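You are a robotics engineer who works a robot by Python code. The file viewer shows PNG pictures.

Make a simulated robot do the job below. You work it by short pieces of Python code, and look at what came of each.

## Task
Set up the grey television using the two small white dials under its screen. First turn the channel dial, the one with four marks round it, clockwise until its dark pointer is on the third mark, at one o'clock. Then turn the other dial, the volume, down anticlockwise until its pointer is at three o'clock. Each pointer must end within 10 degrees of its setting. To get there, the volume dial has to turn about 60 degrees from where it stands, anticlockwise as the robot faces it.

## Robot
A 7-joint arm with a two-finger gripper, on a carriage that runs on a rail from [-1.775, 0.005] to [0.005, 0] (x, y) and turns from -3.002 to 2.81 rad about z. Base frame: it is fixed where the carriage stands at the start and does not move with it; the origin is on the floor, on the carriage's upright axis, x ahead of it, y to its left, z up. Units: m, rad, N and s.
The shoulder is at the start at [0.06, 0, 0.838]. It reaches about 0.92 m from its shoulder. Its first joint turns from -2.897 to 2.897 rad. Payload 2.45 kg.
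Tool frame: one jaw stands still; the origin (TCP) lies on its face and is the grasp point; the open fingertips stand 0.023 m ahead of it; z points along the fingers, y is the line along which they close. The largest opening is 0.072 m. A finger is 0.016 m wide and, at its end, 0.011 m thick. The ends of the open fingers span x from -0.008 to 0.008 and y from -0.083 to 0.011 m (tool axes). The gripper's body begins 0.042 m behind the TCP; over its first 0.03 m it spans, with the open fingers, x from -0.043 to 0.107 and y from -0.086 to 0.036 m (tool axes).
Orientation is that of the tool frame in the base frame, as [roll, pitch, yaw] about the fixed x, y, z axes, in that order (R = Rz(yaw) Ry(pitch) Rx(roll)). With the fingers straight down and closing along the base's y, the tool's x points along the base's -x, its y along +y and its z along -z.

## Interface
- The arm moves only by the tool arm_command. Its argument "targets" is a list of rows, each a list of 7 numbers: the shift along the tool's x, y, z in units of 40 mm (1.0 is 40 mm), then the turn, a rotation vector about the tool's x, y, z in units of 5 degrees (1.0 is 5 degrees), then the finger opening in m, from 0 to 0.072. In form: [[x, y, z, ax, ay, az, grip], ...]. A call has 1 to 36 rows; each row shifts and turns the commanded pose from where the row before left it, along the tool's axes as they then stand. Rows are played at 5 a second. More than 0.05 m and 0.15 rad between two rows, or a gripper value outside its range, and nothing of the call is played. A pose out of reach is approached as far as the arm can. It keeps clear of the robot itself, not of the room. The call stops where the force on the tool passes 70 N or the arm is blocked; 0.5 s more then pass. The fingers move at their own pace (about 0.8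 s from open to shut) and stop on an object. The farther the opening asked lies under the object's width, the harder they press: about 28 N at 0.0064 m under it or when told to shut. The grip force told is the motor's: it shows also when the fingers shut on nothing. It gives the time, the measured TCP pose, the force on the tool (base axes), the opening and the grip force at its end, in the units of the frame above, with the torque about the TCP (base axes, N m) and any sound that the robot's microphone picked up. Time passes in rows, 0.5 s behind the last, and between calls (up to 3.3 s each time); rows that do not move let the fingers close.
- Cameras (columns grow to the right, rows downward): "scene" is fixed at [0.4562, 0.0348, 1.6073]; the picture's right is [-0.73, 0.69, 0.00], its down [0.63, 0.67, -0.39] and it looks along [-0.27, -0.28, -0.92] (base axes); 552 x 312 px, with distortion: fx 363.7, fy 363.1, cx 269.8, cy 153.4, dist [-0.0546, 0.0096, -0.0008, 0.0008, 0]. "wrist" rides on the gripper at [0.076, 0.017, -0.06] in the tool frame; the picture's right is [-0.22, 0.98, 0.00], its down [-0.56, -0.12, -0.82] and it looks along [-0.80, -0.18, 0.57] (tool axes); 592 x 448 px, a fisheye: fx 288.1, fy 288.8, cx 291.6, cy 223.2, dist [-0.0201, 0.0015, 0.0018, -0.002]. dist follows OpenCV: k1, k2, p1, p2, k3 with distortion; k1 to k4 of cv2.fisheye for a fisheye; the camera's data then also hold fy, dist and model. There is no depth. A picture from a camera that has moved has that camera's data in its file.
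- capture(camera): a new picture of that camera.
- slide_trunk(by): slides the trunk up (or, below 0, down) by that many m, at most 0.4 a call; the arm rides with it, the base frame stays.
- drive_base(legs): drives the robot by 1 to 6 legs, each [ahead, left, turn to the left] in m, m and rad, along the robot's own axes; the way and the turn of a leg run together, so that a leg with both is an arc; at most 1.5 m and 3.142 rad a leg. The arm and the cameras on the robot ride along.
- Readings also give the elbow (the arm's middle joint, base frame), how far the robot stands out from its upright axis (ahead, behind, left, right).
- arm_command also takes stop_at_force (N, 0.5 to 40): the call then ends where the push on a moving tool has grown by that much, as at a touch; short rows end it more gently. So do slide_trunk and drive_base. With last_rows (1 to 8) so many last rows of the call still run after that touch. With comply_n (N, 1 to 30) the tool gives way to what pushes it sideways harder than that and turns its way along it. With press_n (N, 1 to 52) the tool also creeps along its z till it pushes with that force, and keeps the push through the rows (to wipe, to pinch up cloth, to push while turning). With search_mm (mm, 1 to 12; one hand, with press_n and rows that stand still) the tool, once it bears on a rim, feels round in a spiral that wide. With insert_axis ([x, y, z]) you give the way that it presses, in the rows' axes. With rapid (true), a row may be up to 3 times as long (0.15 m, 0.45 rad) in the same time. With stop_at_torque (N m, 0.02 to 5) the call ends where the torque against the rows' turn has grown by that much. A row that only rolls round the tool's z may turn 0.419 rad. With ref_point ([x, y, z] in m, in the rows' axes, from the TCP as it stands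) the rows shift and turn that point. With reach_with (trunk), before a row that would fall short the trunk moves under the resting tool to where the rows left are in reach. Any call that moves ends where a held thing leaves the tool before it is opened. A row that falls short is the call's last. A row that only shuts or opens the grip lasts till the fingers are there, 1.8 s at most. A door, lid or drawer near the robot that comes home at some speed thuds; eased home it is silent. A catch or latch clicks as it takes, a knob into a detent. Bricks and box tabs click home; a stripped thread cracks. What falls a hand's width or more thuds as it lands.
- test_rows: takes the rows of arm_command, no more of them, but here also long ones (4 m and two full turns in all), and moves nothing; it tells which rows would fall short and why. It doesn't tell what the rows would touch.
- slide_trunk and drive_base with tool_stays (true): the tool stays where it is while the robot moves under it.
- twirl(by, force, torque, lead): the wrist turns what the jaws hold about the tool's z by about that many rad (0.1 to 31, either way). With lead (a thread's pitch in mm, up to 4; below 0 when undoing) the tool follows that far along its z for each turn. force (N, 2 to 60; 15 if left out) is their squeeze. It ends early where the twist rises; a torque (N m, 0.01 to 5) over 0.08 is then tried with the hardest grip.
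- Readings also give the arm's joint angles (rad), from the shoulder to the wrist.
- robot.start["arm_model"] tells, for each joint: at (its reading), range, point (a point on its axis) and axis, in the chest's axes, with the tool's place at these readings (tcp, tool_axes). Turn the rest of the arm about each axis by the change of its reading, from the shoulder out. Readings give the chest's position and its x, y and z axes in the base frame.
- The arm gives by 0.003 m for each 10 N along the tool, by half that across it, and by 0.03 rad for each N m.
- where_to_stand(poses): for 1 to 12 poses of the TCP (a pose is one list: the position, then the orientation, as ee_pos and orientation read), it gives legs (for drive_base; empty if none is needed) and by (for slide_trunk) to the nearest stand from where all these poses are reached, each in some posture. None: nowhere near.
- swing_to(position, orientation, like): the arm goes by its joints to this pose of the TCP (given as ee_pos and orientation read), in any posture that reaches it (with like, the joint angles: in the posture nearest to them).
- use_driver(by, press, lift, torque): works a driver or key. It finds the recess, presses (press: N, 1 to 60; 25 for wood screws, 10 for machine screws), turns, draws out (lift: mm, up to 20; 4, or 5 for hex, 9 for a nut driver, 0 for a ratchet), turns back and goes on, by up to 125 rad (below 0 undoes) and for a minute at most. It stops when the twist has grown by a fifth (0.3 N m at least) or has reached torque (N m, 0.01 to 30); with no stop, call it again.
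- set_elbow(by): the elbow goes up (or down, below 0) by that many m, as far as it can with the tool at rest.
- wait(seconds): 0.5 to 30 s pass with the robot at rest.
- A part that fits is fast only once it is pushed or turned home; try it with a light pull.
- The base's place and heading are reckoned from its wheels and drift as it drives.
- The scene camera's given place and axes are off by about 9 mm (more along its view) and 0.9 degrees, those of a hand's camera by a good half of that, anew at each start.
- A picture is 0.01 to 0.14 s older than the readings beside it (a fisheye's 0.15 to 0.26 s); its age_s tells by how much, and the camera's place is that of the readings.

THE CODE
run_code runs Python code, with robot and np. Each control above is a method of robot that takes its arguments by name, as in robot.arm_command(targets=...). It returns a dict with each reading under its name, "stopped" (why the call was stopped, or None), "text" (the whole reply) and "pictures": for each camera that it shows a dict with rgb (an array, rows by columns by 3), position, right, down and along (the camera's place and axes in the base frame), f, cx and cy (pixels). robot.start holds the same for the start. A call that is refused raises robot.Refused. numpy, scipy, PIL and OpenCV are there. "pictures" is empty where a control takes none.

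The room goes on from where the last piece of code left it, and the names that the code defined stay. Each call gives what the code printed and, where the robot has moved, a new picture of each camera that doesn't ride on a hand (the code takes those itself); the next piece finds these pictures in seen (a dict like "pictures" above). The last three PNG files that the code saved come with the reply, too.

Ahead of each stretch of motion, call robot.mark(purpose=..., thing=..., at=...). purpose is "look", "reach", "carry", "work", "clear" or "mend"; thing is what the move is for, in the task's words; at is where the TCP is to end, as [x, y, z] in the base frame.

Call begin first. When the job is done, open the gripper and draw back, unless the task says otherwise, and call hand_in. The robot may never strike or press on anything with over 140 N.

Request:
begin()

```text
The code runs in /workdir/runs/start0.
t: 0.0
ee_pos: [0.2478, -0.406, 1.0764]
orientation: [3.142, 0.001, -3.141]
force: [0.6, 0.7, 0.2]
moment: [-0.03, -0.05, 0.01]
opening: 0.072
finger_force: 0.0
joint angles: [1.108, 0.211, -0.038, 1.382, -0.592, 1.88, -1.747]
elbow: [0.1111, -0.1098, 1.2287]
trunk travel left (down, up): [-0.321, 0.269]
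robot x, y, heading: [-0.0009, -0.0001, -0.001]
stands out: [0.307, 1.985, 0.219, 0.492]
chest position: [-0.0001, 0.0003, 0.8368]
chest axes: [[1.0, 0.0, 0.0], [0.0, 1.0, 0.0], [0.0, 0.0, 1.0]]
at 0 s; pictures: scene
```

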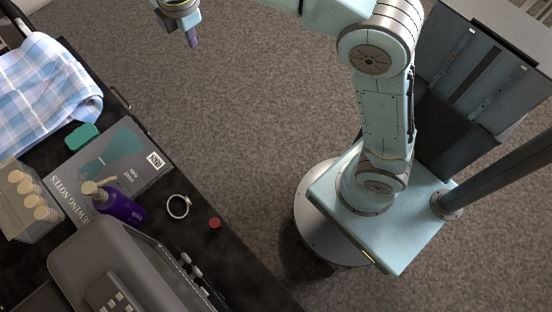

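```python
from PIL import Image
import cv2, json
print({k:v for k,v in robot.start.items() if k not in('pictures',)})
s=robot.capture(camera='scene'); w=robot.capture(camera='wrist')
def show(p,name,sc=2,crop=None):
    im=Image.fromarray(p['rgb'])
    if crop: im=im.crop(crop)
    im=im.resize((int(im.width*sc),int(im.height*sc)),Image.LANCZOS); im.save(name)
S0=s['pictures']['scene']; W0=w['pictures']['wrist']
for p in (S0,W0): print({k:v for k,v in p.items() if k!='rgb'})
show(S0,'s.png',2.5); show(W0,'w.png',2); show(S0,'s2.png',6,(30,180,260,312))
```

```text
{'stopped': None, 'text': 't: 0.0\nee_pos: [0.2478, -0.406, 1.0764]\norientation: [3.142, 0.001, -3.141]\nforce: [0.6, 0.7, 0.2]\nmoment: [-0.03, -0.05, 0.01]\nopening: 0.072\nfinger_force: 0.0\njoint angles: [1.108, 0.211, -0.038, 1.382, -0.592, 1.88, -1.747]\nelbow: [0.1111, -0.1098, 1.2287]\ntrunk travel left (down, up): [-0.321, 0.269]\nrobot x, y, heading: [-0.0009, -0.0001, -0.001]\nstands out: [0.307, 1.985, 0.219, 0.492]\nchest position: [-0.0001, 0.0003, 0.8368]\nchest axes: [[1.0, 0.0, 0.0], [0.0, 1.0, 0.0], [0.0, 0.0, 1.0]]', 't': 0.0, 'ee_pos': [0.2478, -0.406, 1.0764], 'orientation': [3.142, 0.001, -3.141], 'force': [0.6, 0.7, 0.2], 'moment': [-0.03, -0.05, 0.01], 'opening': 0.072, 'finger_force': 0.0, 'joint angles': [1.108, 0.211, -0.038, 1.382, -0.592, 1.88, -1.747], 'elbow': [0.1111, -0.1098, 1.2287], 'trunk travel left (down, up)': [-0.321, 0.269], 'robot x, y, heading': [-0.0009, -0.0001, -0.001], 'stands out': [0.307, 1.985, 0.219, 0.492], 'chest position': [-0.0001, 0.0003, 0.8368], 'chest axes': [[1.0, 0.0, 0.0], [0.0, 1.0, 0.0], [0.0, 0.0, 1.0]], 'arm_model': {'at': [1.10828, 0.21031, -0.03927, 1.38265, -0.59219, 1.87972, -1.74707], 'range': [[-2.86234, 2.86234], [-1.46608, 2.05949], [-2.56563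, 2.56563], [0.03491, 2.56563], [-2.86234, 2.86234], [-2.86234, 2.86234], [-3.00197, 3.00197]], 'point': [[0.06, 0.0, -0.1684], [0.06, 0.0, 0.0], [0.0713, -0.0227, 0.1191], [0.1132, -0.11, 0.3889], [0.1564, -0.2052, 0.4249], [0.2471, -0.406, 0.4201], [0.2471, -0.406, 0.3501]], 'axis': [[0.0, 0.0, -1.0], [0.895, 0.4461, 0.0], [0.0932, -0.1869, 0.9779], [0.9114, 0.4114, -0.0082], [0.4112, -0.9113, -0.022], [0.8525, -0.1521, -0.5001], [0.0001, -0.0002, -1.0]], 'slides': [False, False, False, False, False, False, False], 'tcp': [0.2471, -0.406, 0.2385], 'tool_axes': [[-1.0, 0.0002, -0.0001], [0.0002, 1.0, -0.0002], [0.0001, -0.0002, -1.0]]}}
{'position': array([0.4562, 0.0348, 1.6073]), 'right': array([-0.7265,  0.6871,  0.    ]), 'down': array([ 0.6337,  0.6701, -0.3865]), 'along': array([-0.2656, -0.2808, -0.9223]), 'f': 363.7, 'cx': 269.8, 'cy': 153.4, 'fy': 363.1, 'dist': array([-0.0546,  0.0096, -0.0008,  0.0008,  0.    ]), 'model': 'radial', 'age_s': 0.099}
{'position': array([ 0.1703, -0.3887,  1.1339]), 'right': array([ 0.2174,  0.9761, -0.0014]), 'down': array([ 0.5602, -0.1236,  0.819 ]), 'along': array([ 0.7993, -0.1789, -0.5738]), 'f': 288.1, 'cx': 291.6, 'cy': 223.2, 'fy': 288.8, 'dist': array([-0.0201,  0.0015,  0.0018, -0.002 ]), 'model': 'fisheye', 'age_s': 0.162}
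at 0 s; pictures: s.png, w.png, s2.png
```

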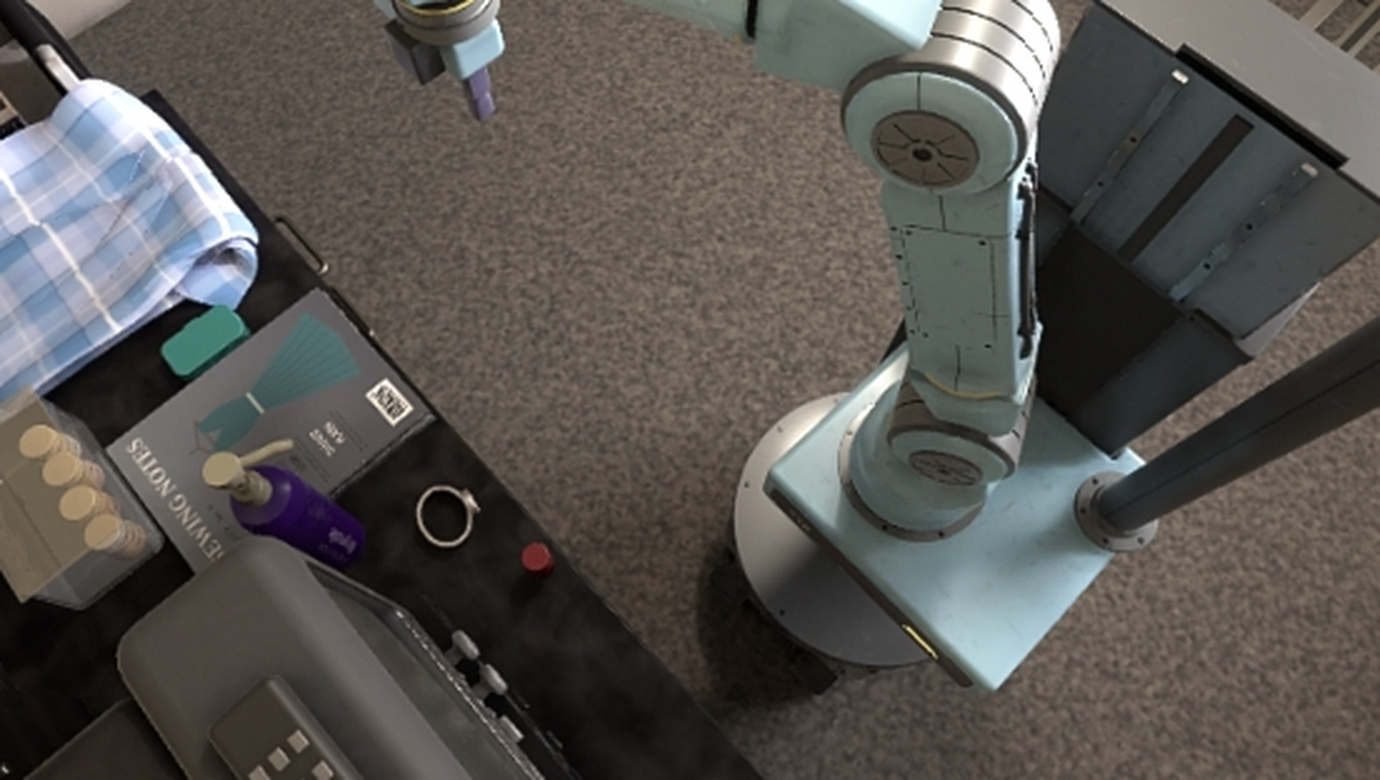

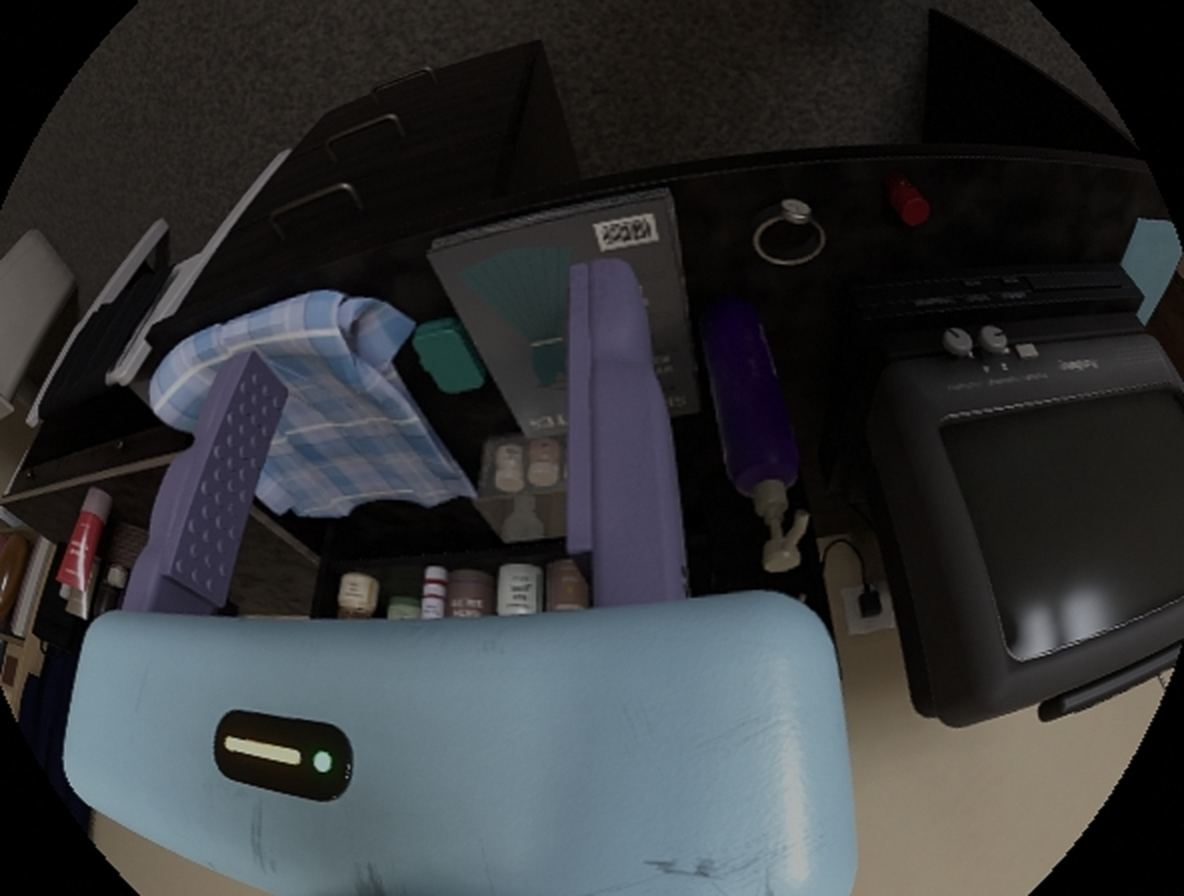

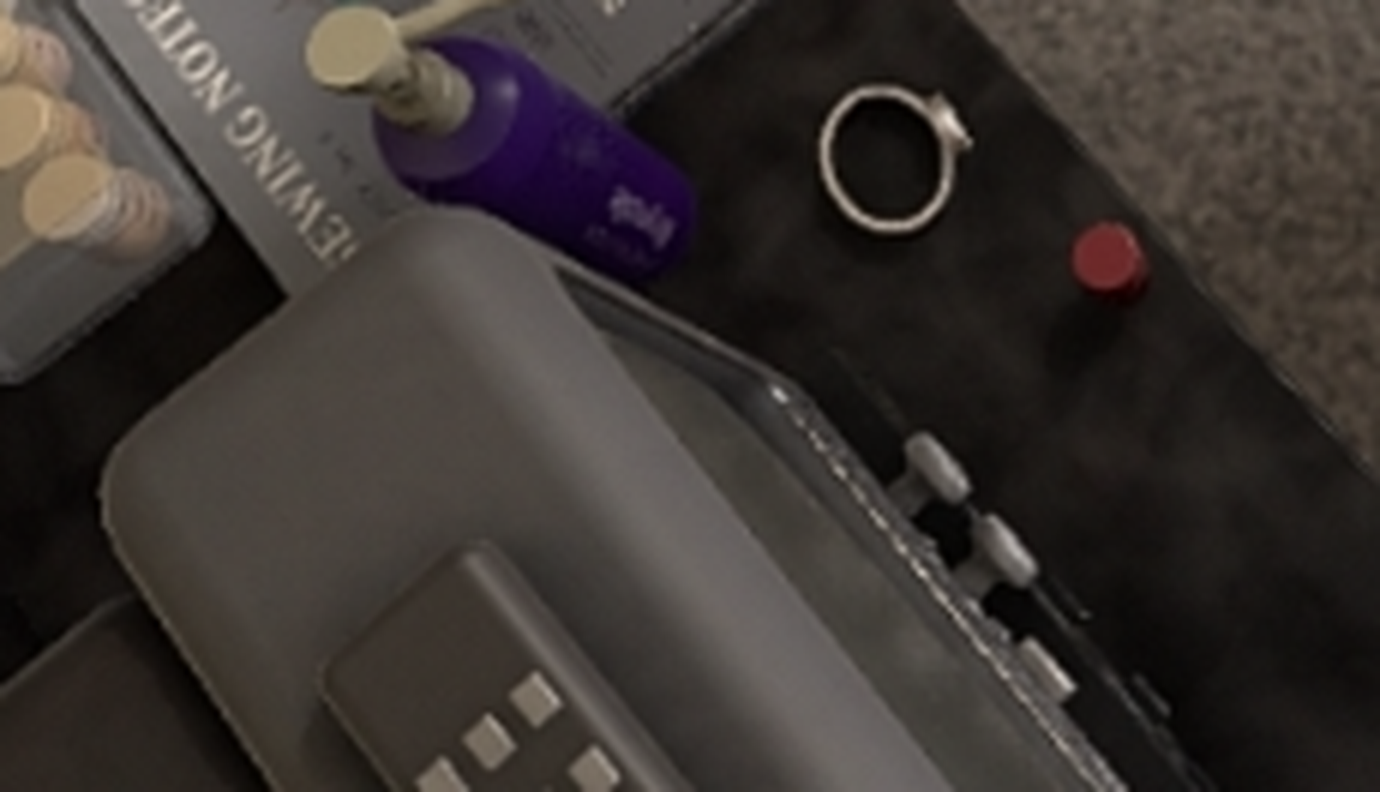

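```python
from scipy.spatial.transform import Rotation as Rot
def K(p): return np.array([[p['f'],0,p['cx']],[0,p['fy'],p['cy']],[0,0,1.]])
def Rc(p): return np.stack([p['right'],p['down'],p['along']],1)
def ray(p,uv):
    pt=np.array(uv,float).reshape(1,1,2)
    if p['model']=='fisheye': n=cv2.fisheye.undistortPoints(pt,K(p),np.array(p['dist'],float))
    else: n=cv2.undistortPoints(pt,K(p),np.array(p['dist'],float))
    d=Rc(p)@np.array([*n.ravel(),1]); return np.array(p['position'],float),d/np.linalg.norm(d)
def proj(p,X):
    X=np.atleast_2d(X); c=(X-p['position'])@Rc(p)
    if p['model']=='fisheye':
        r=np.hypot(c[:,0],c[:,1]); th=np.arctan2(r,c[:,2]); k=p['dist']
        td=th*(1+k[0]*th**2+k[1]*th**4+k[2]*th**6+k[3]*th**8)
        s=td/np.maximum(r,1e-12)
        return np.stack([p['cx']+p['f']*s*c[:,0],p['cy']+p['fy']*s*c[:,1]],1)
    return cv2.projectPoints(c.reshape(-1,1,3),np.zeros(3),np.zeros(3),K(p),np.array(p['dist'],float))[0].reshape(-1,2)
def tri(rays):
    A=np.zeros((3,3));b=np.zeros(3)
    for o,d in rays:
        M=np.eye(3)-np.outer(d,d);A+=M;b+=M@o
    X=np.linalg.solve(A,b)
    return X,[float(np.linalg.norm(np.cross(X-o,d))) for o,d in rays]
def zoom(p,name,crop,sc,gain=1.0,gamma=1.0,rot=0):
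    a=p['rgb'] if isinstance(p,dict) else p
    a=(255*np.clip((a/255.)*gain,0,1)**gamma).astype(np.uint8)
    im=Image.fromarray(a).crop(crop); im=im.resize((int(im.width*sc),int(im.height*sc)),Image.BICUBIC)
    if rot: im=im.rotate(rot,expand=True)
    im.save(name)
def avg(cam,n=8):
    ps=[robot.capture(camera=cam)['pictures'][cam] for i in range(n)]
    p=dict(ps[-1]); p['rgb']=np.mean([q['rgb'].astype(float) for q in ps],0); return p
W0a=avg('wrist'); S0a=avg('scene')
zoom(W0a,'w.png',(420,120,580,220),8,2,0.8)
zoom(S0a,'s.png',(160,235,240,312),12,1.5,0.8)
```

```text
at 0 s; pictures: w.png, s.png
```

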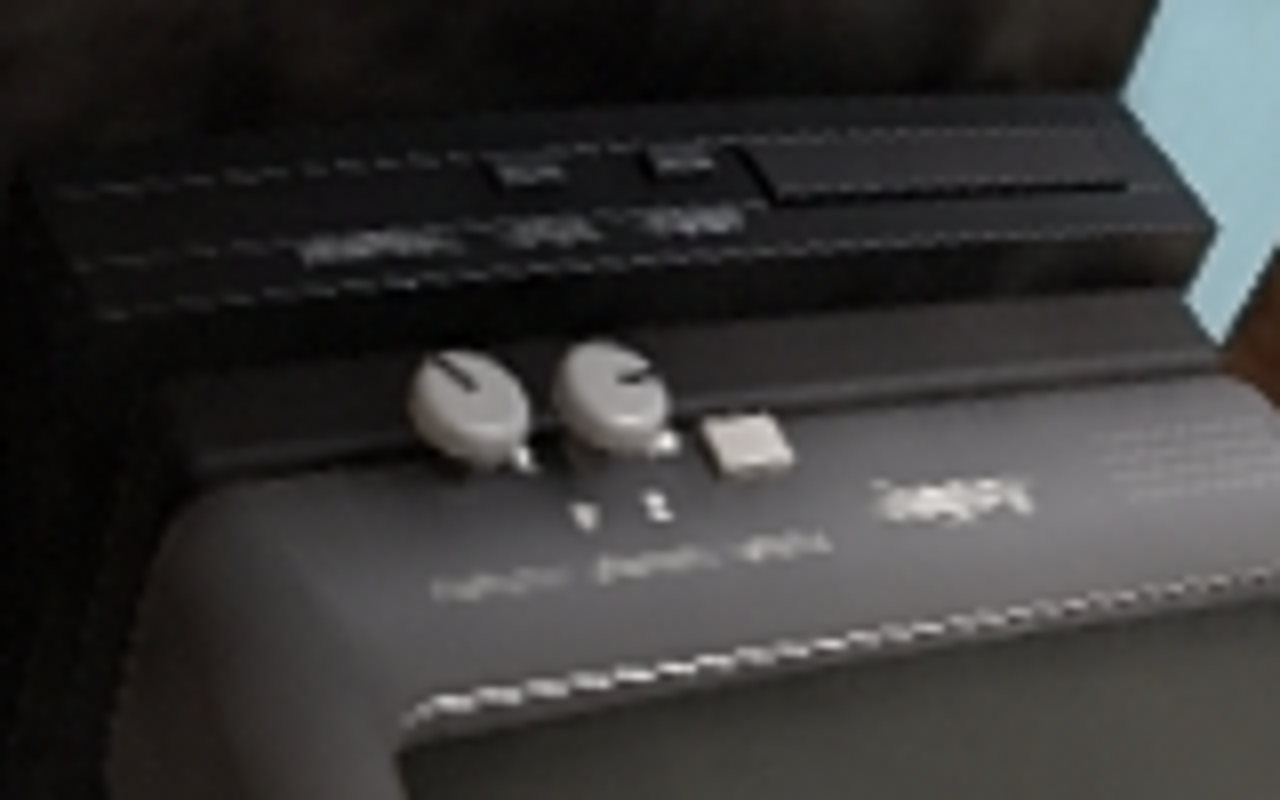

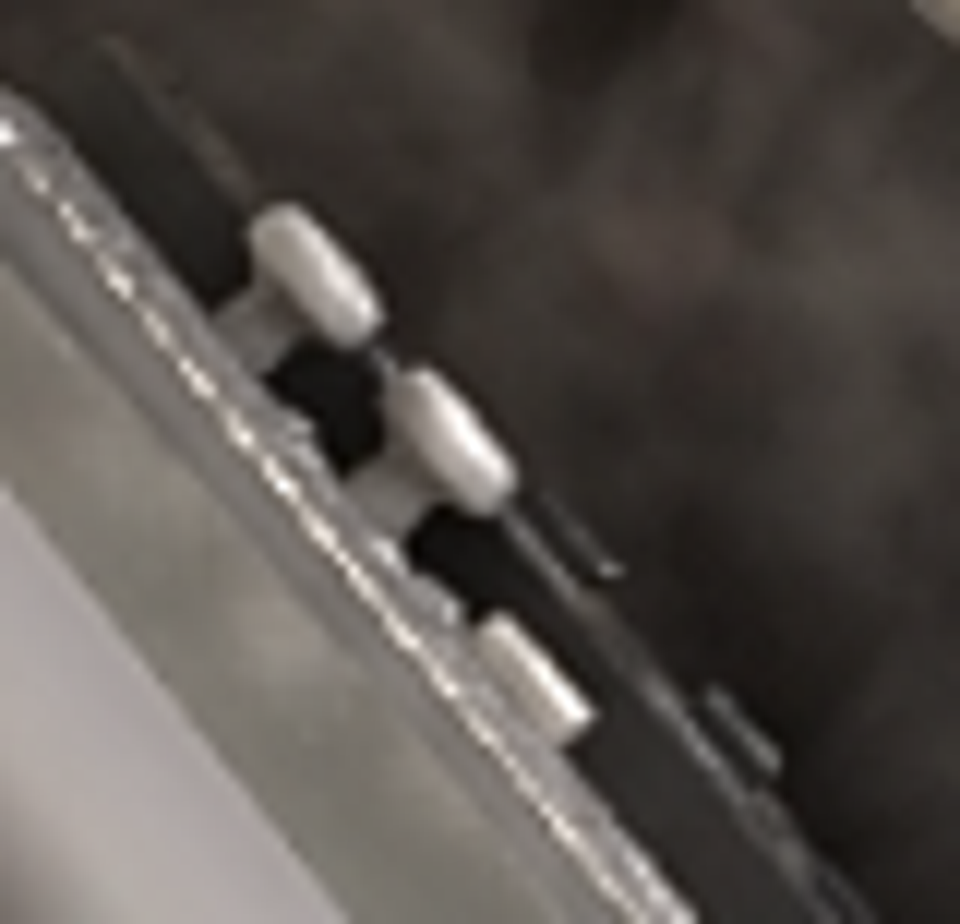

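```python
def uv(crop,sc,x,y): return (crop[0]+x/sc-0.5,crop[1]+y/sc-0.5)
cw=(420,120);cs=(160,235)
pts={'vol':((470,408),(315,275)),'ch':((612,397),(450,440)),'btn':((745,440),(542,668)),'vb1':((525,170),(580,535)),'vb2':((680,160),(745,730))}
P0={}
for k,(a,b) in pts.items():
    X,e=tri([ray(W0,uv(cw,8,*a)),ray(S0,uv(cs,12,*b))]);P0[k]=X;print(k,X.round(4),np.round(e,4))
pts={'red':((915,210),(536,558)),'ring':((789,240),(444,517)),'pump':((780,557),(222,470)),'qr':((626,233),(389,402)),'bookc':((668,190),(440,415)),'bookc2':((430,248),(322,290)),'green':((450,358),(203,342)),'scr':((941,420),(397,610))}
for k,(a,b) in pts.items():
    X,e=tri([ray(W0,uv((0,0),2,*a)),ray(S0,uv((0,0),2.5,*b))]);P0[k]=X;print(k,X.round(4),np.round(e,4))
```

```text
vol [ 0.5173 -0.1469  0.8294] [0.006 0.006]
ch [ 0.5171 -0.109   0.8305] [0.0064 0.0064]
btn [ 0.5284 -0.0688  0.8367] [0.0067 0.0067]
vb1 [ 0.5169 -0.0942  0.7556] [0.0057 0.0057]
vb2 [ 0.516  -0.0466  0.7564] [0.0066 0.0066]
red [ 0.4249 -0.1796  0.766 ] [0.0057 0.0057]
ring [ 0.4656 -0.2803  0.7384] [0.004 0.004]
pump [ 0.5622 -0.3338  0.9742] [0.0039 0.0039]
qr [ 0.4337 -0.4151  0.742 ] [0.0024 0.0024]
bookc [ 0.4042 -0.3745  0.731 ] [0.0005 0.0005]
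bookc2 [ 0.4097 -0.5764  0.7382] [0.001 0.001]
green [ 0.5402 -0.611   0.7399] [0.0021 0.0021]
scr [ 0.5343 -0.1871  0.8949] [0.0069 0.0069]
at 0 s; pictures: none, as the robot has not moved
```

```python
from scipy.optimize import least_squares
AM=robot.start['arm_model']; q0=np.array(AM['at']); rng=np.array(AM['range'])
PT=np.array(AM['point']); AX=np.array(AM['axis']); AX/=np.linalg.norm(AX,axis=1)[:,None]
def fk(q,chest=(0,0,0.8374)):
    R=np.eye(3);t=np.array(chest,float);pts=[]
    for i in range(7):
        pts.append(R@PT[i]+t)
        Ri=Rot.from_rotvec(AX[i]*(q[i]-q0[i])).as_matrix()
        t=t+R@(PT[i]-Ri@PT[i]);R=R@Ri
    return R@np.array(AM['tcp'])+t, R@np.array(AM['tool_axes']).T, np.array(pts)
def ik(p,R,qi,chest=(0,0,0.8374),w=0.003):
    def f(q):
        a,b,_=fk(q,chest)
        return np.r_[a-p,0.3*Rot.from_matrix(b@R.T).as_rotvec(),w*(q-qi)]
    r=least_squares(f,np.clip(qi,rng[:,0]+1e-3,rng[:,1]-1e-3),bounds=(rng[:,0],rng[:,1]))
    return r.x,np.linalg.norm(r.fun[:6])
RB=np.array([[0,1,0],[0,0,1],[1,0,0]],float).T   # fixed jaw on top, camera left
RA=np.array([[0,-1,0],[0,0,-1],[1,0,0]],float).T
def rz(d): return Rot.from_euler('z',d,degrees=True).as_matrix()
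def pose(p,R): return [*map(float,p),*map(float,Rot.from_matrix(R).as_euler('xyz'))]
np.set_printoptions(suppress=True,precision=4,linewidth=160)
for nm,R0 in (('B',RB),('A',RA)):
    L=[]
    for x in (0.38,0.505):
      for y in (-0.109,-0.147):
        for ph in (-30,30):
            R=R0@rz(ph); p=np.array([x,y,0.83])+R[:,1]*0.0145
            q,e=ik(p,R,q0); print(nm,x,y,ph,q.round(2),round(e,4),fk(q)[2][3].round(2)); L.append(pose(p,R))
    print(robot.where_to_stand(poses=L))
zoom(S0a,'s.png',(130,0,230,70),12,1.0,0.8)
zoom(S0a,'s2.png',(150,180,250,250),12,1.5,0.8)
zoom(W0a,'w.png',(360,60,500,150),9,2.5,0.8)
```

```text
B 0.38 -0.109 -30 [ 0.76  0.53  0.01  2.57  1.65  1.85 -2.64] 0.1104 [ 0.23 -0.16  1.17]
B 0.38 -0.109 30 [ 0.8   0.53  0.    2.57  1.61  1.86 -1.6 ] 0.1013 [ 0.23 -0.17  1.17]
B 0.38 -0.147 -30 [ 0.83  0.53 -0.03  2.57  1.54  1.89 -2.65] 0.0858 [ 0.22 -0.18  1.17]
B 0.38 -0.147 30 [ 0.84  0.54 -0.07  2.57  1.51  1.92 -1.61] 0.0759 [ 0.22 -0.18  1.17]
B 0.505 -0.109 -30 [ 0.34  0.54 -0.04  2.57  2.16  1.88 -2.66] 0.0089 [ 0.29 -0.08  1.17]
B 0.505 -0.109 30 [ 0.49  0.54  0.08  2.57  2.14  1.84 -1.66] 0.0034 [ 0.28 -0.11  1.16]
B 0.505 -0.147 -30 [ 0.4   0.55 -0.1   2.54  2.05  1.88 -2.63] 0.0002 [ 0.28 -0.1   1.16]
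B 0.505 -0.147 30 [ 0.54  0.55  0.01  2.52  2.04  1.83 -1.59] 0.0002 [ 0.27 -0.13  1.16]
{'stopped': None, 'text': 'legs: [[-0.1474, 0.0004, 0.0]]\nby: 0.0', 'legs': [[-0.1474, 0.0004, 0.0]], 'by': 0.0, 'pictures': {}}
A 0.38 -0.109 -30 [ 1.6   1.03  1.    2.57 -0.5  -1.18 -2.38] 0.1003 [ 0.08 -0.36  1.03]
A 0.38 -0.109 30 [ 1.65  1.21  1.16  2.57 -0.4  -1.04 -1.61] 0.1093 [ 0.07 -0.39  0.97]
A 0.38 -0.147 -30 [ 1.72  1.04  1.04  2.57 -0.58 -1.09 -2.38] 0.0751 [ 0.04 -0.36  1.03]
A 0.38 -0.147 30 [-1.29 -1.47 -1.76  2.57 -0.23 -0.72 -2.07] 0.085 [-0.02 -0.4   0.87]
A 0.505 -0.109 -30 [ 1.1   0.84  0.84  2.57  0.11 -1.65 -2.16] 0.0029 [ 0.23 -0.27  1.09]
A 0.505 -0.109 30 [ 1.23  1.05  1.1   2.57  0.16 -1.56 -1.45] 0.0084 [ 0.21 -0.33  1.02]
A 0.505 -0.147 -30 [ 1.24  0.87  0.88  2.52 -0.04 -1.5  -2.22] 0.0003 [ 0.19 -0.3   1.08]
A 0.505 -0.147 30 [ 1.36  1.08  1.13  2.54  0.04 -1.41 -1.51] 0.0003 [ 0.17 -0.35  1.01]
{'stopped': None, 'text': 'legs: [[-0.1474, 0.0004, 0.0]]\nby: 0.0', 'legs': [[-0.1474, 0.0004, 0.0]], 'by': 0.0, 'pictures': {}}
at 0 s; pictures: scene, s.png, s2.png, w.png
```

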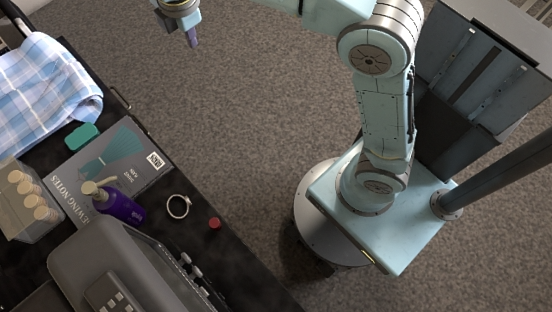

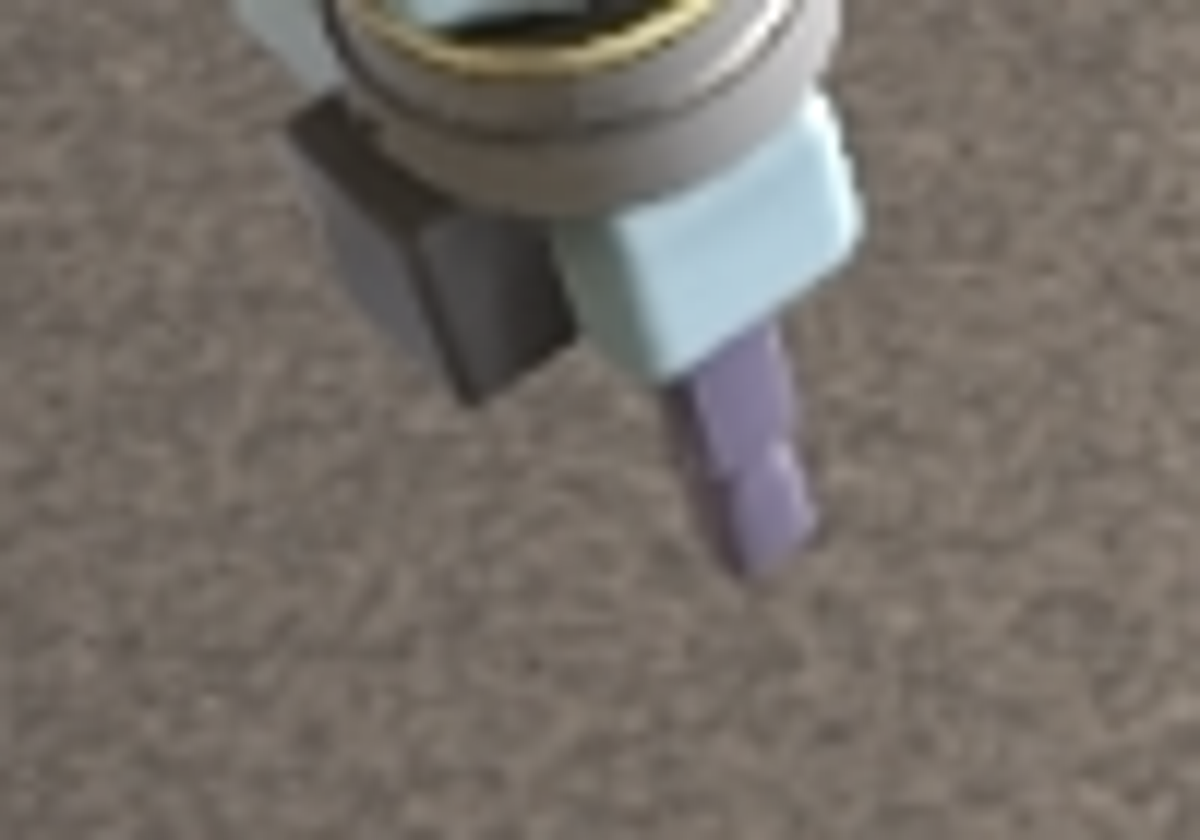

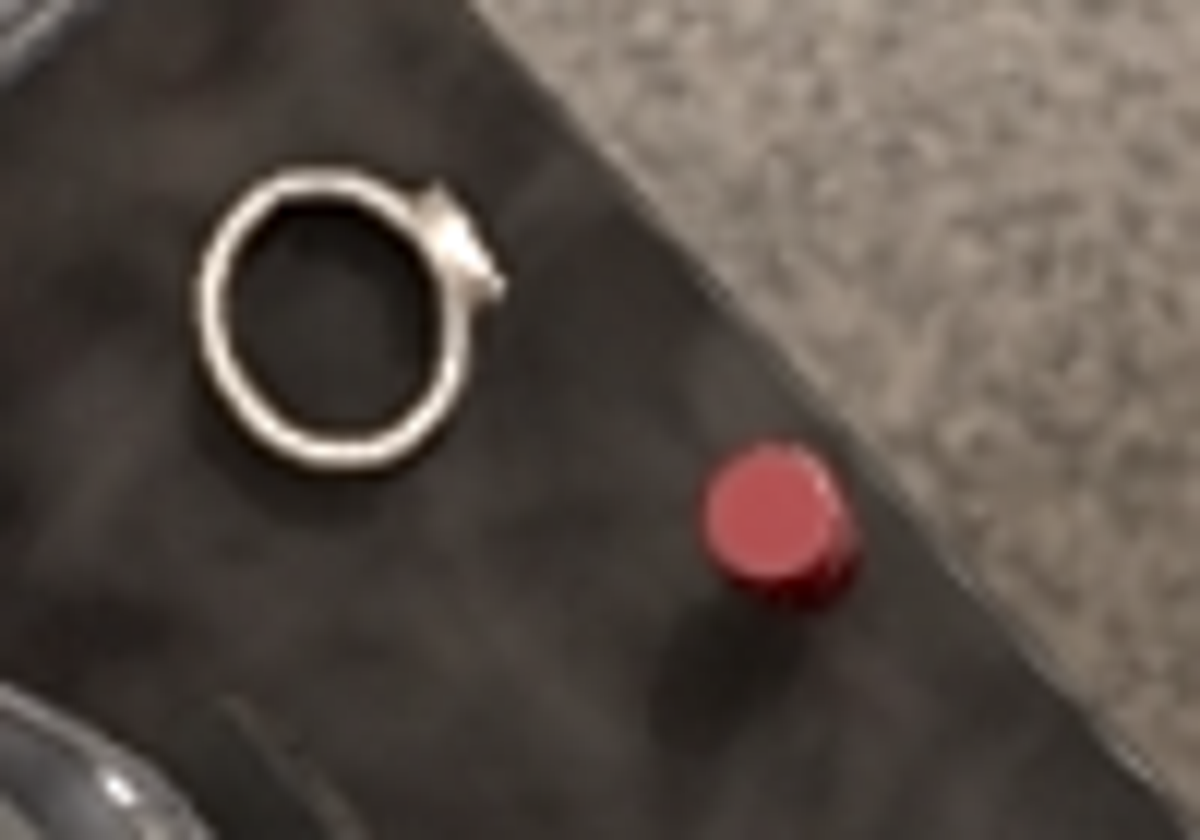

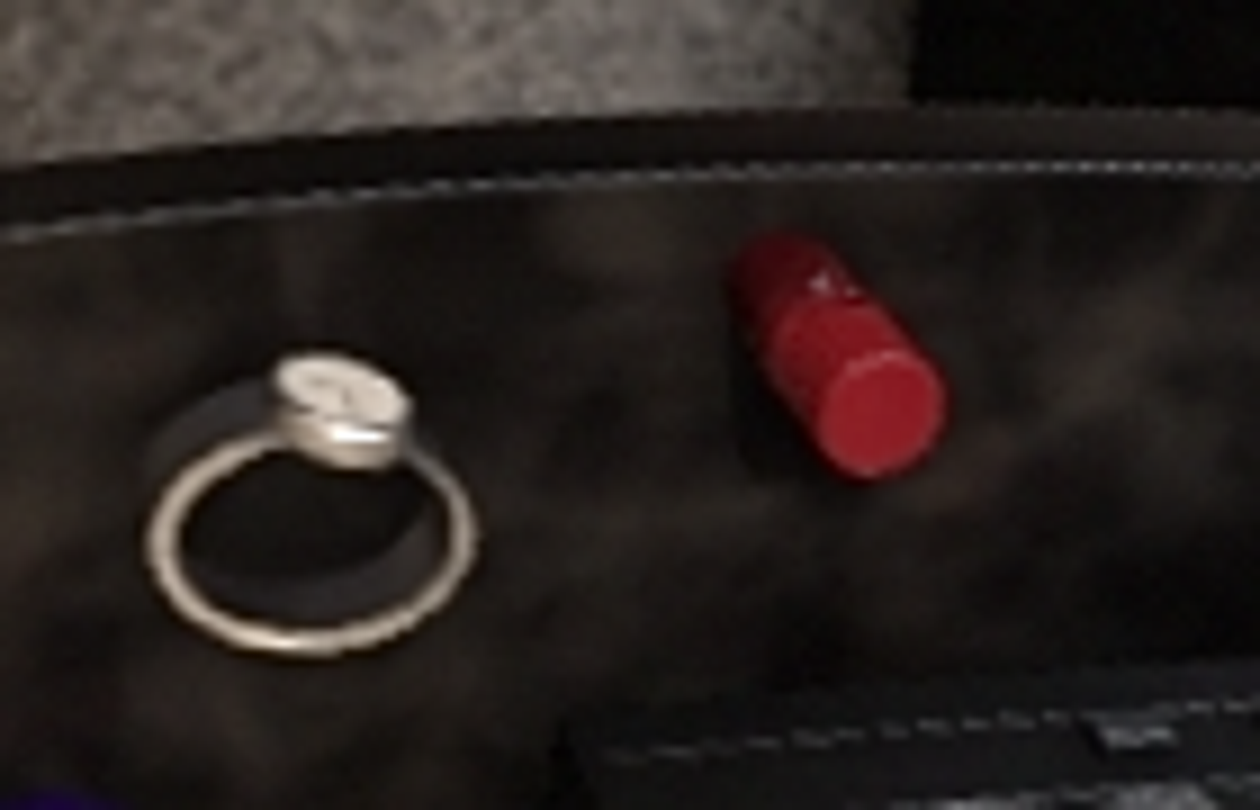

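```python
def RT(r): return Rot.from_euler('xyz',r['orientation']).as_matrix(), np.array(r['ee_pos'])
Rs,ps=RT(robot.start)
def toolray(p,uv_,R,t):
    o,d=ray(p,uv_); return R.T@(o-t),R.T@d
print(toolray(W0,(291.6,223.2),Rs,ps))
for a in [(100,614),(230,617),(420,620),(600,606),(760,591),(810,610)]:
    o,d=toolray(W0,uv((0,0),2,*a),Rs,ps); print('body',a,o+d*(-0.042-o[2])/d[2], o+d*(0.02-o[0])/d[0])
for a in [(65,770),(80,805),(270,893),(845,720),(857,860)]:
    o,d=toolray(W0,uv((0,0),2,*a),Rs,ps); print('body side',a, o+d*(0.02-o[0])/d[0])
for a,x in [((571,266),.008),((625,262),.008),((253,352),.008),((288,390),-.008),((568,552),.008),((163,572),.008),((222,607),-.008)]:
    o,d=toolray(W0,uv((0,0),2,*a),Rs,ps); print('fing',a, o+d*(x-o[0])/d[0])
for nm,a in dict(b1=(622,218),b2=(820,90),b3=(660,380),b4=(862,225),m1=(285,125),m2=(410,235),m3=(472,405),m4=(578,335),f1=(745,578),f2=(815,525)).items():
    o,d=toolray(S0,uv((130,0),12,*a),Rs,ps); print(nm,[ (o+d*(z-o[2])/d[2]).round(4) for z in (0.023,-0.042,-0.08)])
zoom(W0a,'w.png',(40,110,360,330),4,1.6,0.9)
```

```text
(array([ 0.0774,  0.0173, -0.0576]), array([-0.7986, -0.1791,  0.5746]))
body (100, 614) [ 0.0269 -0.0747 -0.042 ] [ 0.02   -0.0873 -0.0399]
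body (230, 617) [ 0.0316 -0.0346 -0.042 ] [ 0.02   -0.0477 -0.0381]
body (420, 620) [ 0.0322 -0.0082 -0.042 ] [ 0.02   -0.0151 -0.0378]
body (600, 606) [ 0.0338  0.0089 -0.042 ] [ 0.02    0.0062 -0.0371]
body (760, 591) [ 0.0334  0.0218 -0.042 ] [ 0.02    0.0232 -0.0373]
body (810, 610) [ 0.0262  0.027  -0.042 ] [ 0.02    0.0281 -0.0401]
body side (65, 770) [ 0.02   -0.0894 -0.0714]
body side (80, 805) [ 0.02   -0.082  -0.0761]
body side (270, 893) [ 0.02   -0.0337 -0.0749]
body side (845, 720) [ 0.02    0.0302 -0.0521]
body side (857, 860) [ 0.02    0.0303 -0.0665]
fing (571, 266) [ 0.008  -0.0011  0.038 ]
fing (625, 262) [0.008  0.01   0.0363]
fing (253, 352) [ 0.008  -0.0841  0.0348]
fing (288, 390) [-0.008  -0.0834  0.0351]
fing (568, 552) [ 0.008  -0.0005 -0.0246]
fing (163, 572) [ 0.008  -0.0866 -0.0253]
fing (222, 607) [-0.008  -0.0829 -0.0263]
b1 [array([ 0.0244, -0.0606,  0.023 ]), array([-0.003 , -0.0018, -0.042 ]), array([-0.0191,  0.0325, -0.08  ])]
b2 [array([ 0.0656, -0.0598,  0.023 ]), array([ 0.0334, -0.0011, -0.042 ]), array([ 0.0145,  0.0333, -0.08  ])]
b3 [array([ 0.0078, -0.029 ,  0.023 ]), array([-0.0177,  0.0261, -0.042 ]), array([-0.0325,  0.0583, -0.08  ])]
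b4 [array([ 0.0521, -0.0317,  0.023 ]), array([ 0.0214,  0.0237, -0.042 ]), array([ 0.0035,  0.0561, -0.08  ])]
m1 [array([-0.004 , -0.1167,  0.023 ]), array([-0.0281, -0.0513, -0.042 ]), array([-0.0421, -0.0131, -0.08  ])]
m2 [array([-0.0032, -0.0823,  0.023 ]), array([-0.0274, -0.021 , -0.042 ]), array([-0.0415,  0.0149, -0.08  ])]
m3 [array([-0.0174, -0.0462,  0.023 ]), array([-0.0399,  0.0109, -0.042 ]), array([-0.0531,  0.0443, -0.08  ])]
m4 [array([ 0.0039, -0.0458,  0.023 ]), array([-0.0211,  0.0112, -0.042 ]), array([-0.0357,  0.0446, -0.08  ])]
f1 [array([-0.0071,  0.0121,  0.023 ]), array([-0.0308,  0.0624, -0.042 ]), array([-0.0447,  0.0918, -0.08  ])]
f2 [array([0.0075, 0.0116, 0.023 ]), array([-0.0179,  0.0619, -0.042 ]), array([-0.0328,  0.0914, -0.08  ])]
at 0 s; pictures: w.png
```

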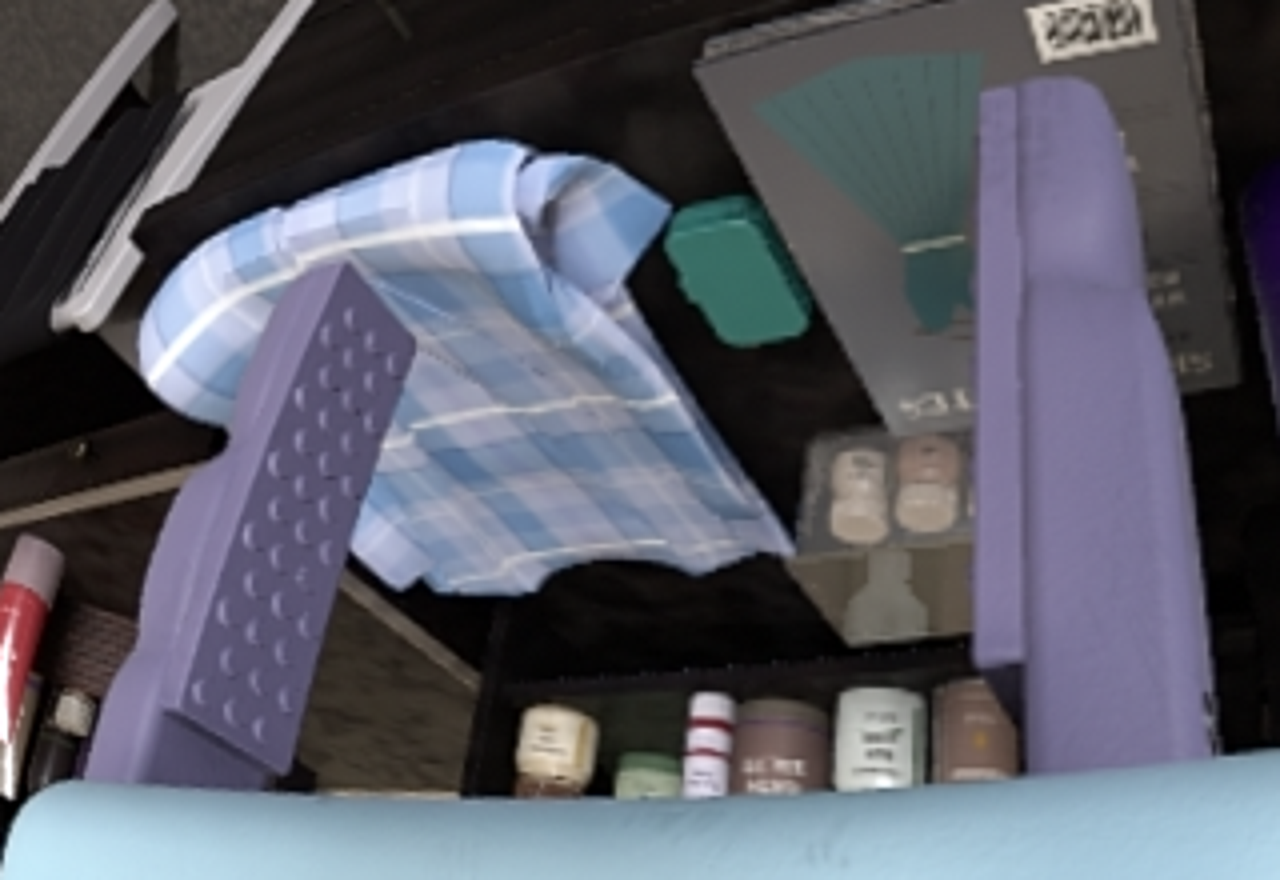

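```python
camp_n=Rs.T@(W0['position']-ps); camR_n=Rs.T@Rc(W0)
u,_,vt=np.linalg.svd(camR_n); camR_n=u@vt
print(camp_n,camR_n)
def wcam(x,R=np.eye(3),t=np.zeros(3),base=W0):
    p=dict(base); Rr=R@Rot.from_rotvec(x[3:6]).as_matrix()@camR_n
    p['position']=t+R@(camp_n+x[:3]); p['right'],p['down'],p['along']=Rr.T; return p
fobs=[((980,92),(.008,0,0)),((973,665),(.008,0,1)),((346,262),(.008,-.072,0)),((416,338),(-.008,-.072,0)),((165,706),(.008,-.072,1)),((286,775),(-.008,-.072,1))]
fobs=[(uv((40,110),4,*a),b) for a,b in fobs]
def fres(x,zr,hw):
    c=wcam(x); r=[]
    for a,b in fobs:
        r+=list(proj(c,[np.sign(b[0])*hw,b[1],zr if b[2] else 0.023])[0]-a)
    return np.array(r)
r=least_squares(lambda x:np.r_[fres(x,x[6],x[7])/0.7,x[:3]/0.005,x[3:6]/0.009,(x[7]-0.008)/0.0004],[0]*6+[-0.027,0.008])
print(r.x,r.fun, np.sqrt(np.diag(np.linalg.inv(r.jac.T@r.jac))))
xc=r.x[:6]
W0c=wcam(xc,Rs,ps)
for k,(a,b) in {'vol':((470,408),(315,275)),'ch':((612,397),(450,440)),'btn':((745,440),(542,668))}.items():
    print(k,tri([ray(W0c,uv(cw,8,*a)),ray(S0,uv(cs,12,*b))]))
print('red',tri([ray(W0c,uv((360,60),9,880,415)),ray(S0,uv((150,180),12,772,510))]))
print('redb',tri([ray(W0c,uv((360,60),9,785,285)),ray(S0,uv((150,180),12,797,550))]))
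c=wcam(xc)
for a in [(100,614),(230,617),(420,620),(600,606),(760,591),(810,610),(65,770),(80,805),(270,893),(845,720),(857,860)]:
    o,d=ray(c,uv((0,0),2,*a)); print('body',a,o+d*(-0.042-o[2])/d[2], o+d*(0.02-o[0])/d[0])
```

```text
[ 0.0774  0.0173 -0.0576] [[-0.218  -0.561  -0.7986]
 [ 0.9759 -0.1243 -0.1791]
 [ 0.0012 -0.8184  0.5746]]
[-0.0115 -0.002  -0.0006 -0.0075  0.0046  0.0048 -0.0302  0.0077] [ 0.4103  0.116  -0.3565  0.1776 -1.1018 -2.3843  0.1109  1.802   1.9769  0.1099 -0.9761 -0.0303 -2.2911 -0.4022 -0.129  -0.8298  0.509   0.5338 -0.7707] [0.0006 0.0004 0.0008 0.0034 0.0052 0.0053 0.0004 0.0002]
vol (array([ 0.5201, -0.149 ,  0.8342]), [0.001506832650274805, 0.0015068326502748056])
ch (array([ 0.5201, -0.1114,  0.8353]), [0.0017333778980412509, 0.001733377898041179])
btn (array([ 0.5316, -0.0715,  0.8414]), [0.0017879673322723547, 0.0017879673322722409])
red (array([ 0.4279, -0.1816,  0.7759]), [0.0009010442538867922, 0.0009010442538868058])
redb (array([ 0.4272, -0.1823,  0.7332]), [0.0020193516929726068, 0.0020193516929726905])
body (100, 614) [ 0.0168 -0.0754 -0.042 ] [ 0.02   -0.0694 -0.0431]
body (230, 617) [ 0.0203 -0.0369 -0.042 ] [ 0.02   -0.0372 -0.0419]
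body (420, 620) [ 0.0202 -0.0108 -0.042 ] [ 0.02   -0.0109 -0.0419]
body (600, 606) [ 0.0214  0.0065 -0.042 ] [ 0.02    0.0063 -0.0415]
body (760, 591) [ 0.0206  0.0198 -0.042 ] [ 0.02    0.0199 -0.0418]
body (810, 610) [ 0.0132  0.0251 -0.042 ] [ 0.02    0.0238 -0.0441]
body (65, 770) [ 0.1382  0.1512 -0.042 ] [ 0.02   -0.0711 -0.0686]
body (80, 805) [ 0.1188  0.1076 -0.042 ] [ 0.02   -0.0651 -0.0724]
body (270, 893) [ 0.1218  0.0654 -0.042 ] [ 0.02   -0.0259 -0.0716]
body (845, 720) [-0.0991  0.0515 -0.042 ] [ 0.02    0.0254 -0.0537]
body (857, 860) [ 0.1727 -0.008  -0.042 ] [ 0.02    0.0254 -0.0652]
at 0 s; pictures: none, as the robot has not moved
```

```python
from scipy.spatial.transform import Slerp
def ry(d): return Rot.from_euler('y',d,degrees=True).as_matrix()
def rx(d): return Rot.from_euler('x',d,degrees=True).as_matrix()
CH=np.array([0.520,-0.1114,0.835]); VO=np.array([0.520,-0.149,0.835])
def gp(C,ph,back=0,tilt=8,r=0.0145,ahead=0.015):
    R=rx(ph)@ry(tilt)@RB
    return C+R@np.array([0,r,-ahead-back]),R
for bx in (-0.12,-0.15,-0.2,-0.25):
    ch=(bx,0,0.8374); print('bx',bx)
    p1,R1=gp(CH,-30,0.11)
    sl=Slerp([0,1],Rot.from_matrix([Rs,R1])); q=q0.copy(); em=0
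    for s in np.linspace(0,1,25):
        q,e=ik((ps+[bx,0,0])*(1-s)+p1*s,sl(s).as_matrix(),q,ch); em=max(em,e)
    print(' pre',q.round(2),round(em,4),fk(q,ch)[2][3].round(2))
    for C,ph in ((CH,-30),(CH,30),(VO,40),(VO,-20)):
        q,e=ik(*gp(C,ph),q,ch); print('  ',ph,q.round(2),round(e,4),fk(q,ch)[2][3].round(2))
```

```text
bx -0.12
 pre [ 0.51  0.41  0.26  2.56  2.52  1.48 -2.59] 0.0 [ 0.12 -0.09  1.19]
   -30 [ 0.45  0.58  0.28  2.22  2.65  1.26 -2.55] 0.0 [ 0.17 -0.1   1.16]
   30 [ 0.83  0.67  0.65  2.18  2.48  1.12 -1.58] 0.0001 [ 0.14 -0.19  1.14]
   40 [ 0.96  0.73  0.71  2.13  2.37  1.05 -1.36] 0.0 [ 0.13 -0.23  1.12]
   -20 [ 0.64  0.6   0.38  2.18  2.55  1.18 -2.35] 0.0001 [ 0.16 -0.14  1.15]
bx -0.15
 pre [ 0.46  0.44  0.24  2.47  2.56  1.41 -2.56] 0.0 [ 0.1  -0.08  1.19]
   -30 [ 0.41  0.61  0.25  2.12  2.68  1.19 -2.51] 0.0 [ 0.16 -0.1   1.15]
   30 [ 0.81  0.72  0.67  2.09  2.53  1.04 -1.58] 0.0001 [ 0.13 -0.19  1.12]
   40 [ 0.94  0.78  0.74  2.04  2.42  0.97 -1.37] 0.0 [ 0.11 -0.23  1.11]
   -20 [ 0.61  0.64  0.38  2.08  2.59  1.11 -2.33] 0.0001 [ 0.14 -0.14  1.14]
bx -0.2
 pre [ 0.39  0.5   0.19  2.32  2.63  1.3  -2.5 ] 0.0 [ 0.07 -0.08  1.18]
   -30 [ 0.34  0.68  0.2   1.95  2.73  1.07 -2.45] 0.0 [ 0.13 -0.09  1.13]
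   30 [ 0.76  0.8   0.69  1.92  2.59  0.92 -1.58] 0.0001 [ 0.1 -0.2  1.1]
   40 [ 0.89  0.87  0.78  1.87  2.49  0.84 -1.39] 0.0 [ 0.09 -0.24  1.08]
   -20 [ 0.55  0.71  0.37  1.91  2.64  0.99 -2.3 ] 0.0001 [ 0.12 -0.14  1.12]
bx -0.25
 pre [ 0.31  0.56  0.14  2.15  2.68  1.19 -2.44] 0.0 [ 0.05 -0.07  1.16]
   -30 [ 0.28  0.75  0.15  1.77  2.78  0.95 -2.39] 0.0 [ 0.1  -0.08  1.11]
   30 [ 0.7   0.88  0.7   1.73  2.64  0.79 -1.58] 0.0001 [ 0.08 -0.2   1.07]
   40 [ 0.84  0.96  0.82  1.68  2.54  0.71 -1.4 ] 0.0 [ 0.06 -0.24  1.05]
   -20 [ 0.49  0.78  0.35  1.73  2.69  0.87 -2.26] 0.0001 [ 0.09 -0.14  1.1 ]
at 0 s; pictures: none, as the robot has not moved
```

```python
def rows_from(p,R,path):
    rows=[]
    for p2,R2,g in path:
        rows.append([*map(float,R.T@(p2-p)/0.04),*map(float,np.degrees(Rot.from_matrix(R.T@R2).as_rotvec())/5),float(g)]); p,R=p2,R2
    return rows
def ease(n): 
    s=np.arange(1,n+1)/n; return s*s*(3-2*s)
def line(p,R,p2,R2,g,g2,n):
    sl=Slerp([0,1],Rot.from_matrix([R,R2]))
    return [(p*(1-s)+p2*s,sl(min(s,1)).as_matrix(),g+(g2-g)*s) for s in ease(n)]
p1,R1=gp(CH,-30,0.10)
robot.mark(purpose='reach',thing='channel dial',at=[float(v) for v in p1])
r=robot.drive_base(legs=[[-0.15,0,0]]); print(r['text']); last=r
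R,p=RT(r)
W1=avg('wrist'); S1=avg('scene'); T1=(R,p); print(S1['position'],W1['position'])
rows=rows_from(p,R,line(p,R,p1,R1,0.04,0.04,24))
print(robot.test_rows(targets=rows)['text'])
zoom(W1,'w.png',(0,0,592,448),2,1.6,0.9)
```

```text
t: 1.5
ee_pos: [0.0981, -0.4057, 1.0761]
orientation: [3.142, 0.001, -3.141]
force: [0.3, -0.6, -0.6]
moment: [0.03, 0.02, -0.02]
opening: 0.072
finger_force: 0.1
joint angles: [1.108, 0.211, -0.038, 1.382, -0.592, 1.88, -1.747]
elbow: [-0.035, -0.1086, 1.225]
trunk travel left (down, up): [-0.321, 0.269]
robot x, y, heading: [-0.1469, 0.0032, -0.001]
stands out: [0.364, 1.836, 0.218, 0.492]
chest position: [-0.1483, -0.0017, 0.8378]
chest axes: [[1.0, 0.0, 0.0], [0.0, 1.0, 0.0], [0.0, 0.0, 1.0]]
[0.4562 0.0348 1.6073] [ 0.0213 -0.3886  1.1351]
every row is in reach
at 2 s; pictures: scene, w.png
```

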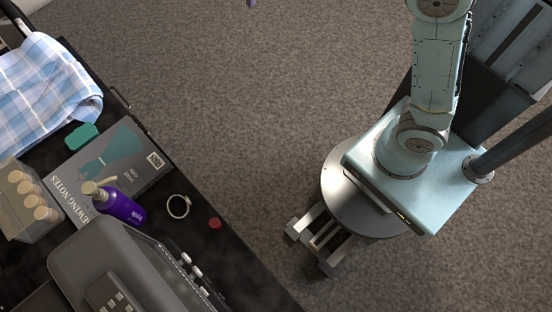

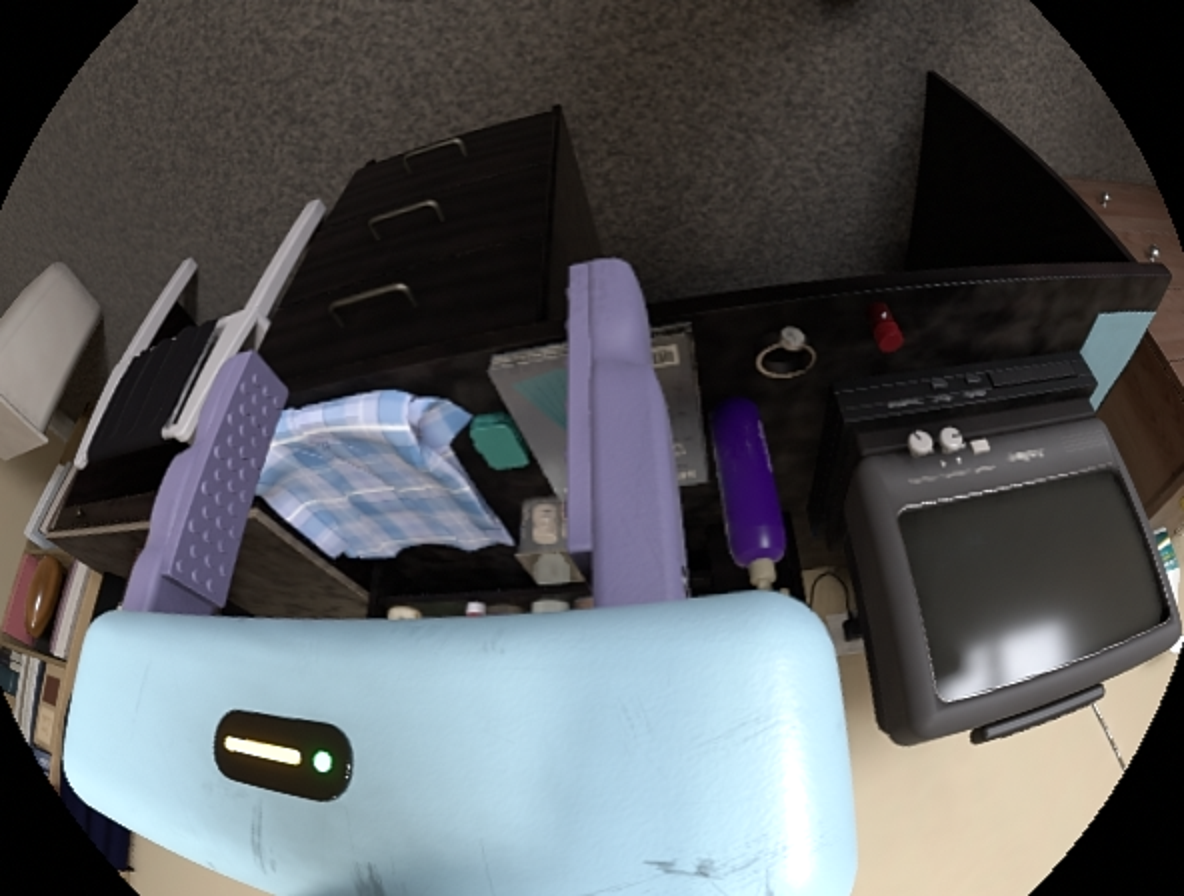

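```python
robot.mark(purpose='reach',thing='channel dial',at=[float(v) for v in p1])
r=robot.arm_command(targets=rows); print(r['text']); last=r
T2=RT(r); print(p1, np.degrees(Rot.from_matrix(R1.T@T2[0]).as_rotvec()))
W2=avg('wrist'); S2=avg('scene')
zoom(W2,'w.png',(0,0,592,448),2,1.6,0.9); zoom(S2,'s.png',(150,160,370,312),5,1.2,0.9)
```

```text
t: 6.9
ee_pos: [0.4077, -0.0962, 0.8615]
orientation: [1.714, 0.523, 1.574]
force: [-0.3, -0.4, -0.1]
moment: [0.02, 0.03, -0.06]
opening: 0.0398
finger_force: 0.0
joint angles: [0.492, 0.459, 0.279, 2.44, 2.58, 1.388, -2.571]
elbow: [0.1052, -0.0928, 1.184]
joints allow a turn about the tool's z of: [6.283, -0.524]
trunk travel left (down, up): [-0.321, 0.269]
robot x, y, heading: [-0.15, -0.0012, 0.005]
stands out: [0.582, 1.836, 0.219, 0.219]
chest position: [-0.1494, -0.0001, 0.8379]
chest axes: [[1.0, 0.0, 0.0], [0.0, 1.0, 0.0], [0.0, 0.0, 1.0]]
[ 0.4081 -0.0962  0.8613] [0.1132 0.1622 0.0116]
at 7 s; pictures: scene, w.png, s.png
```

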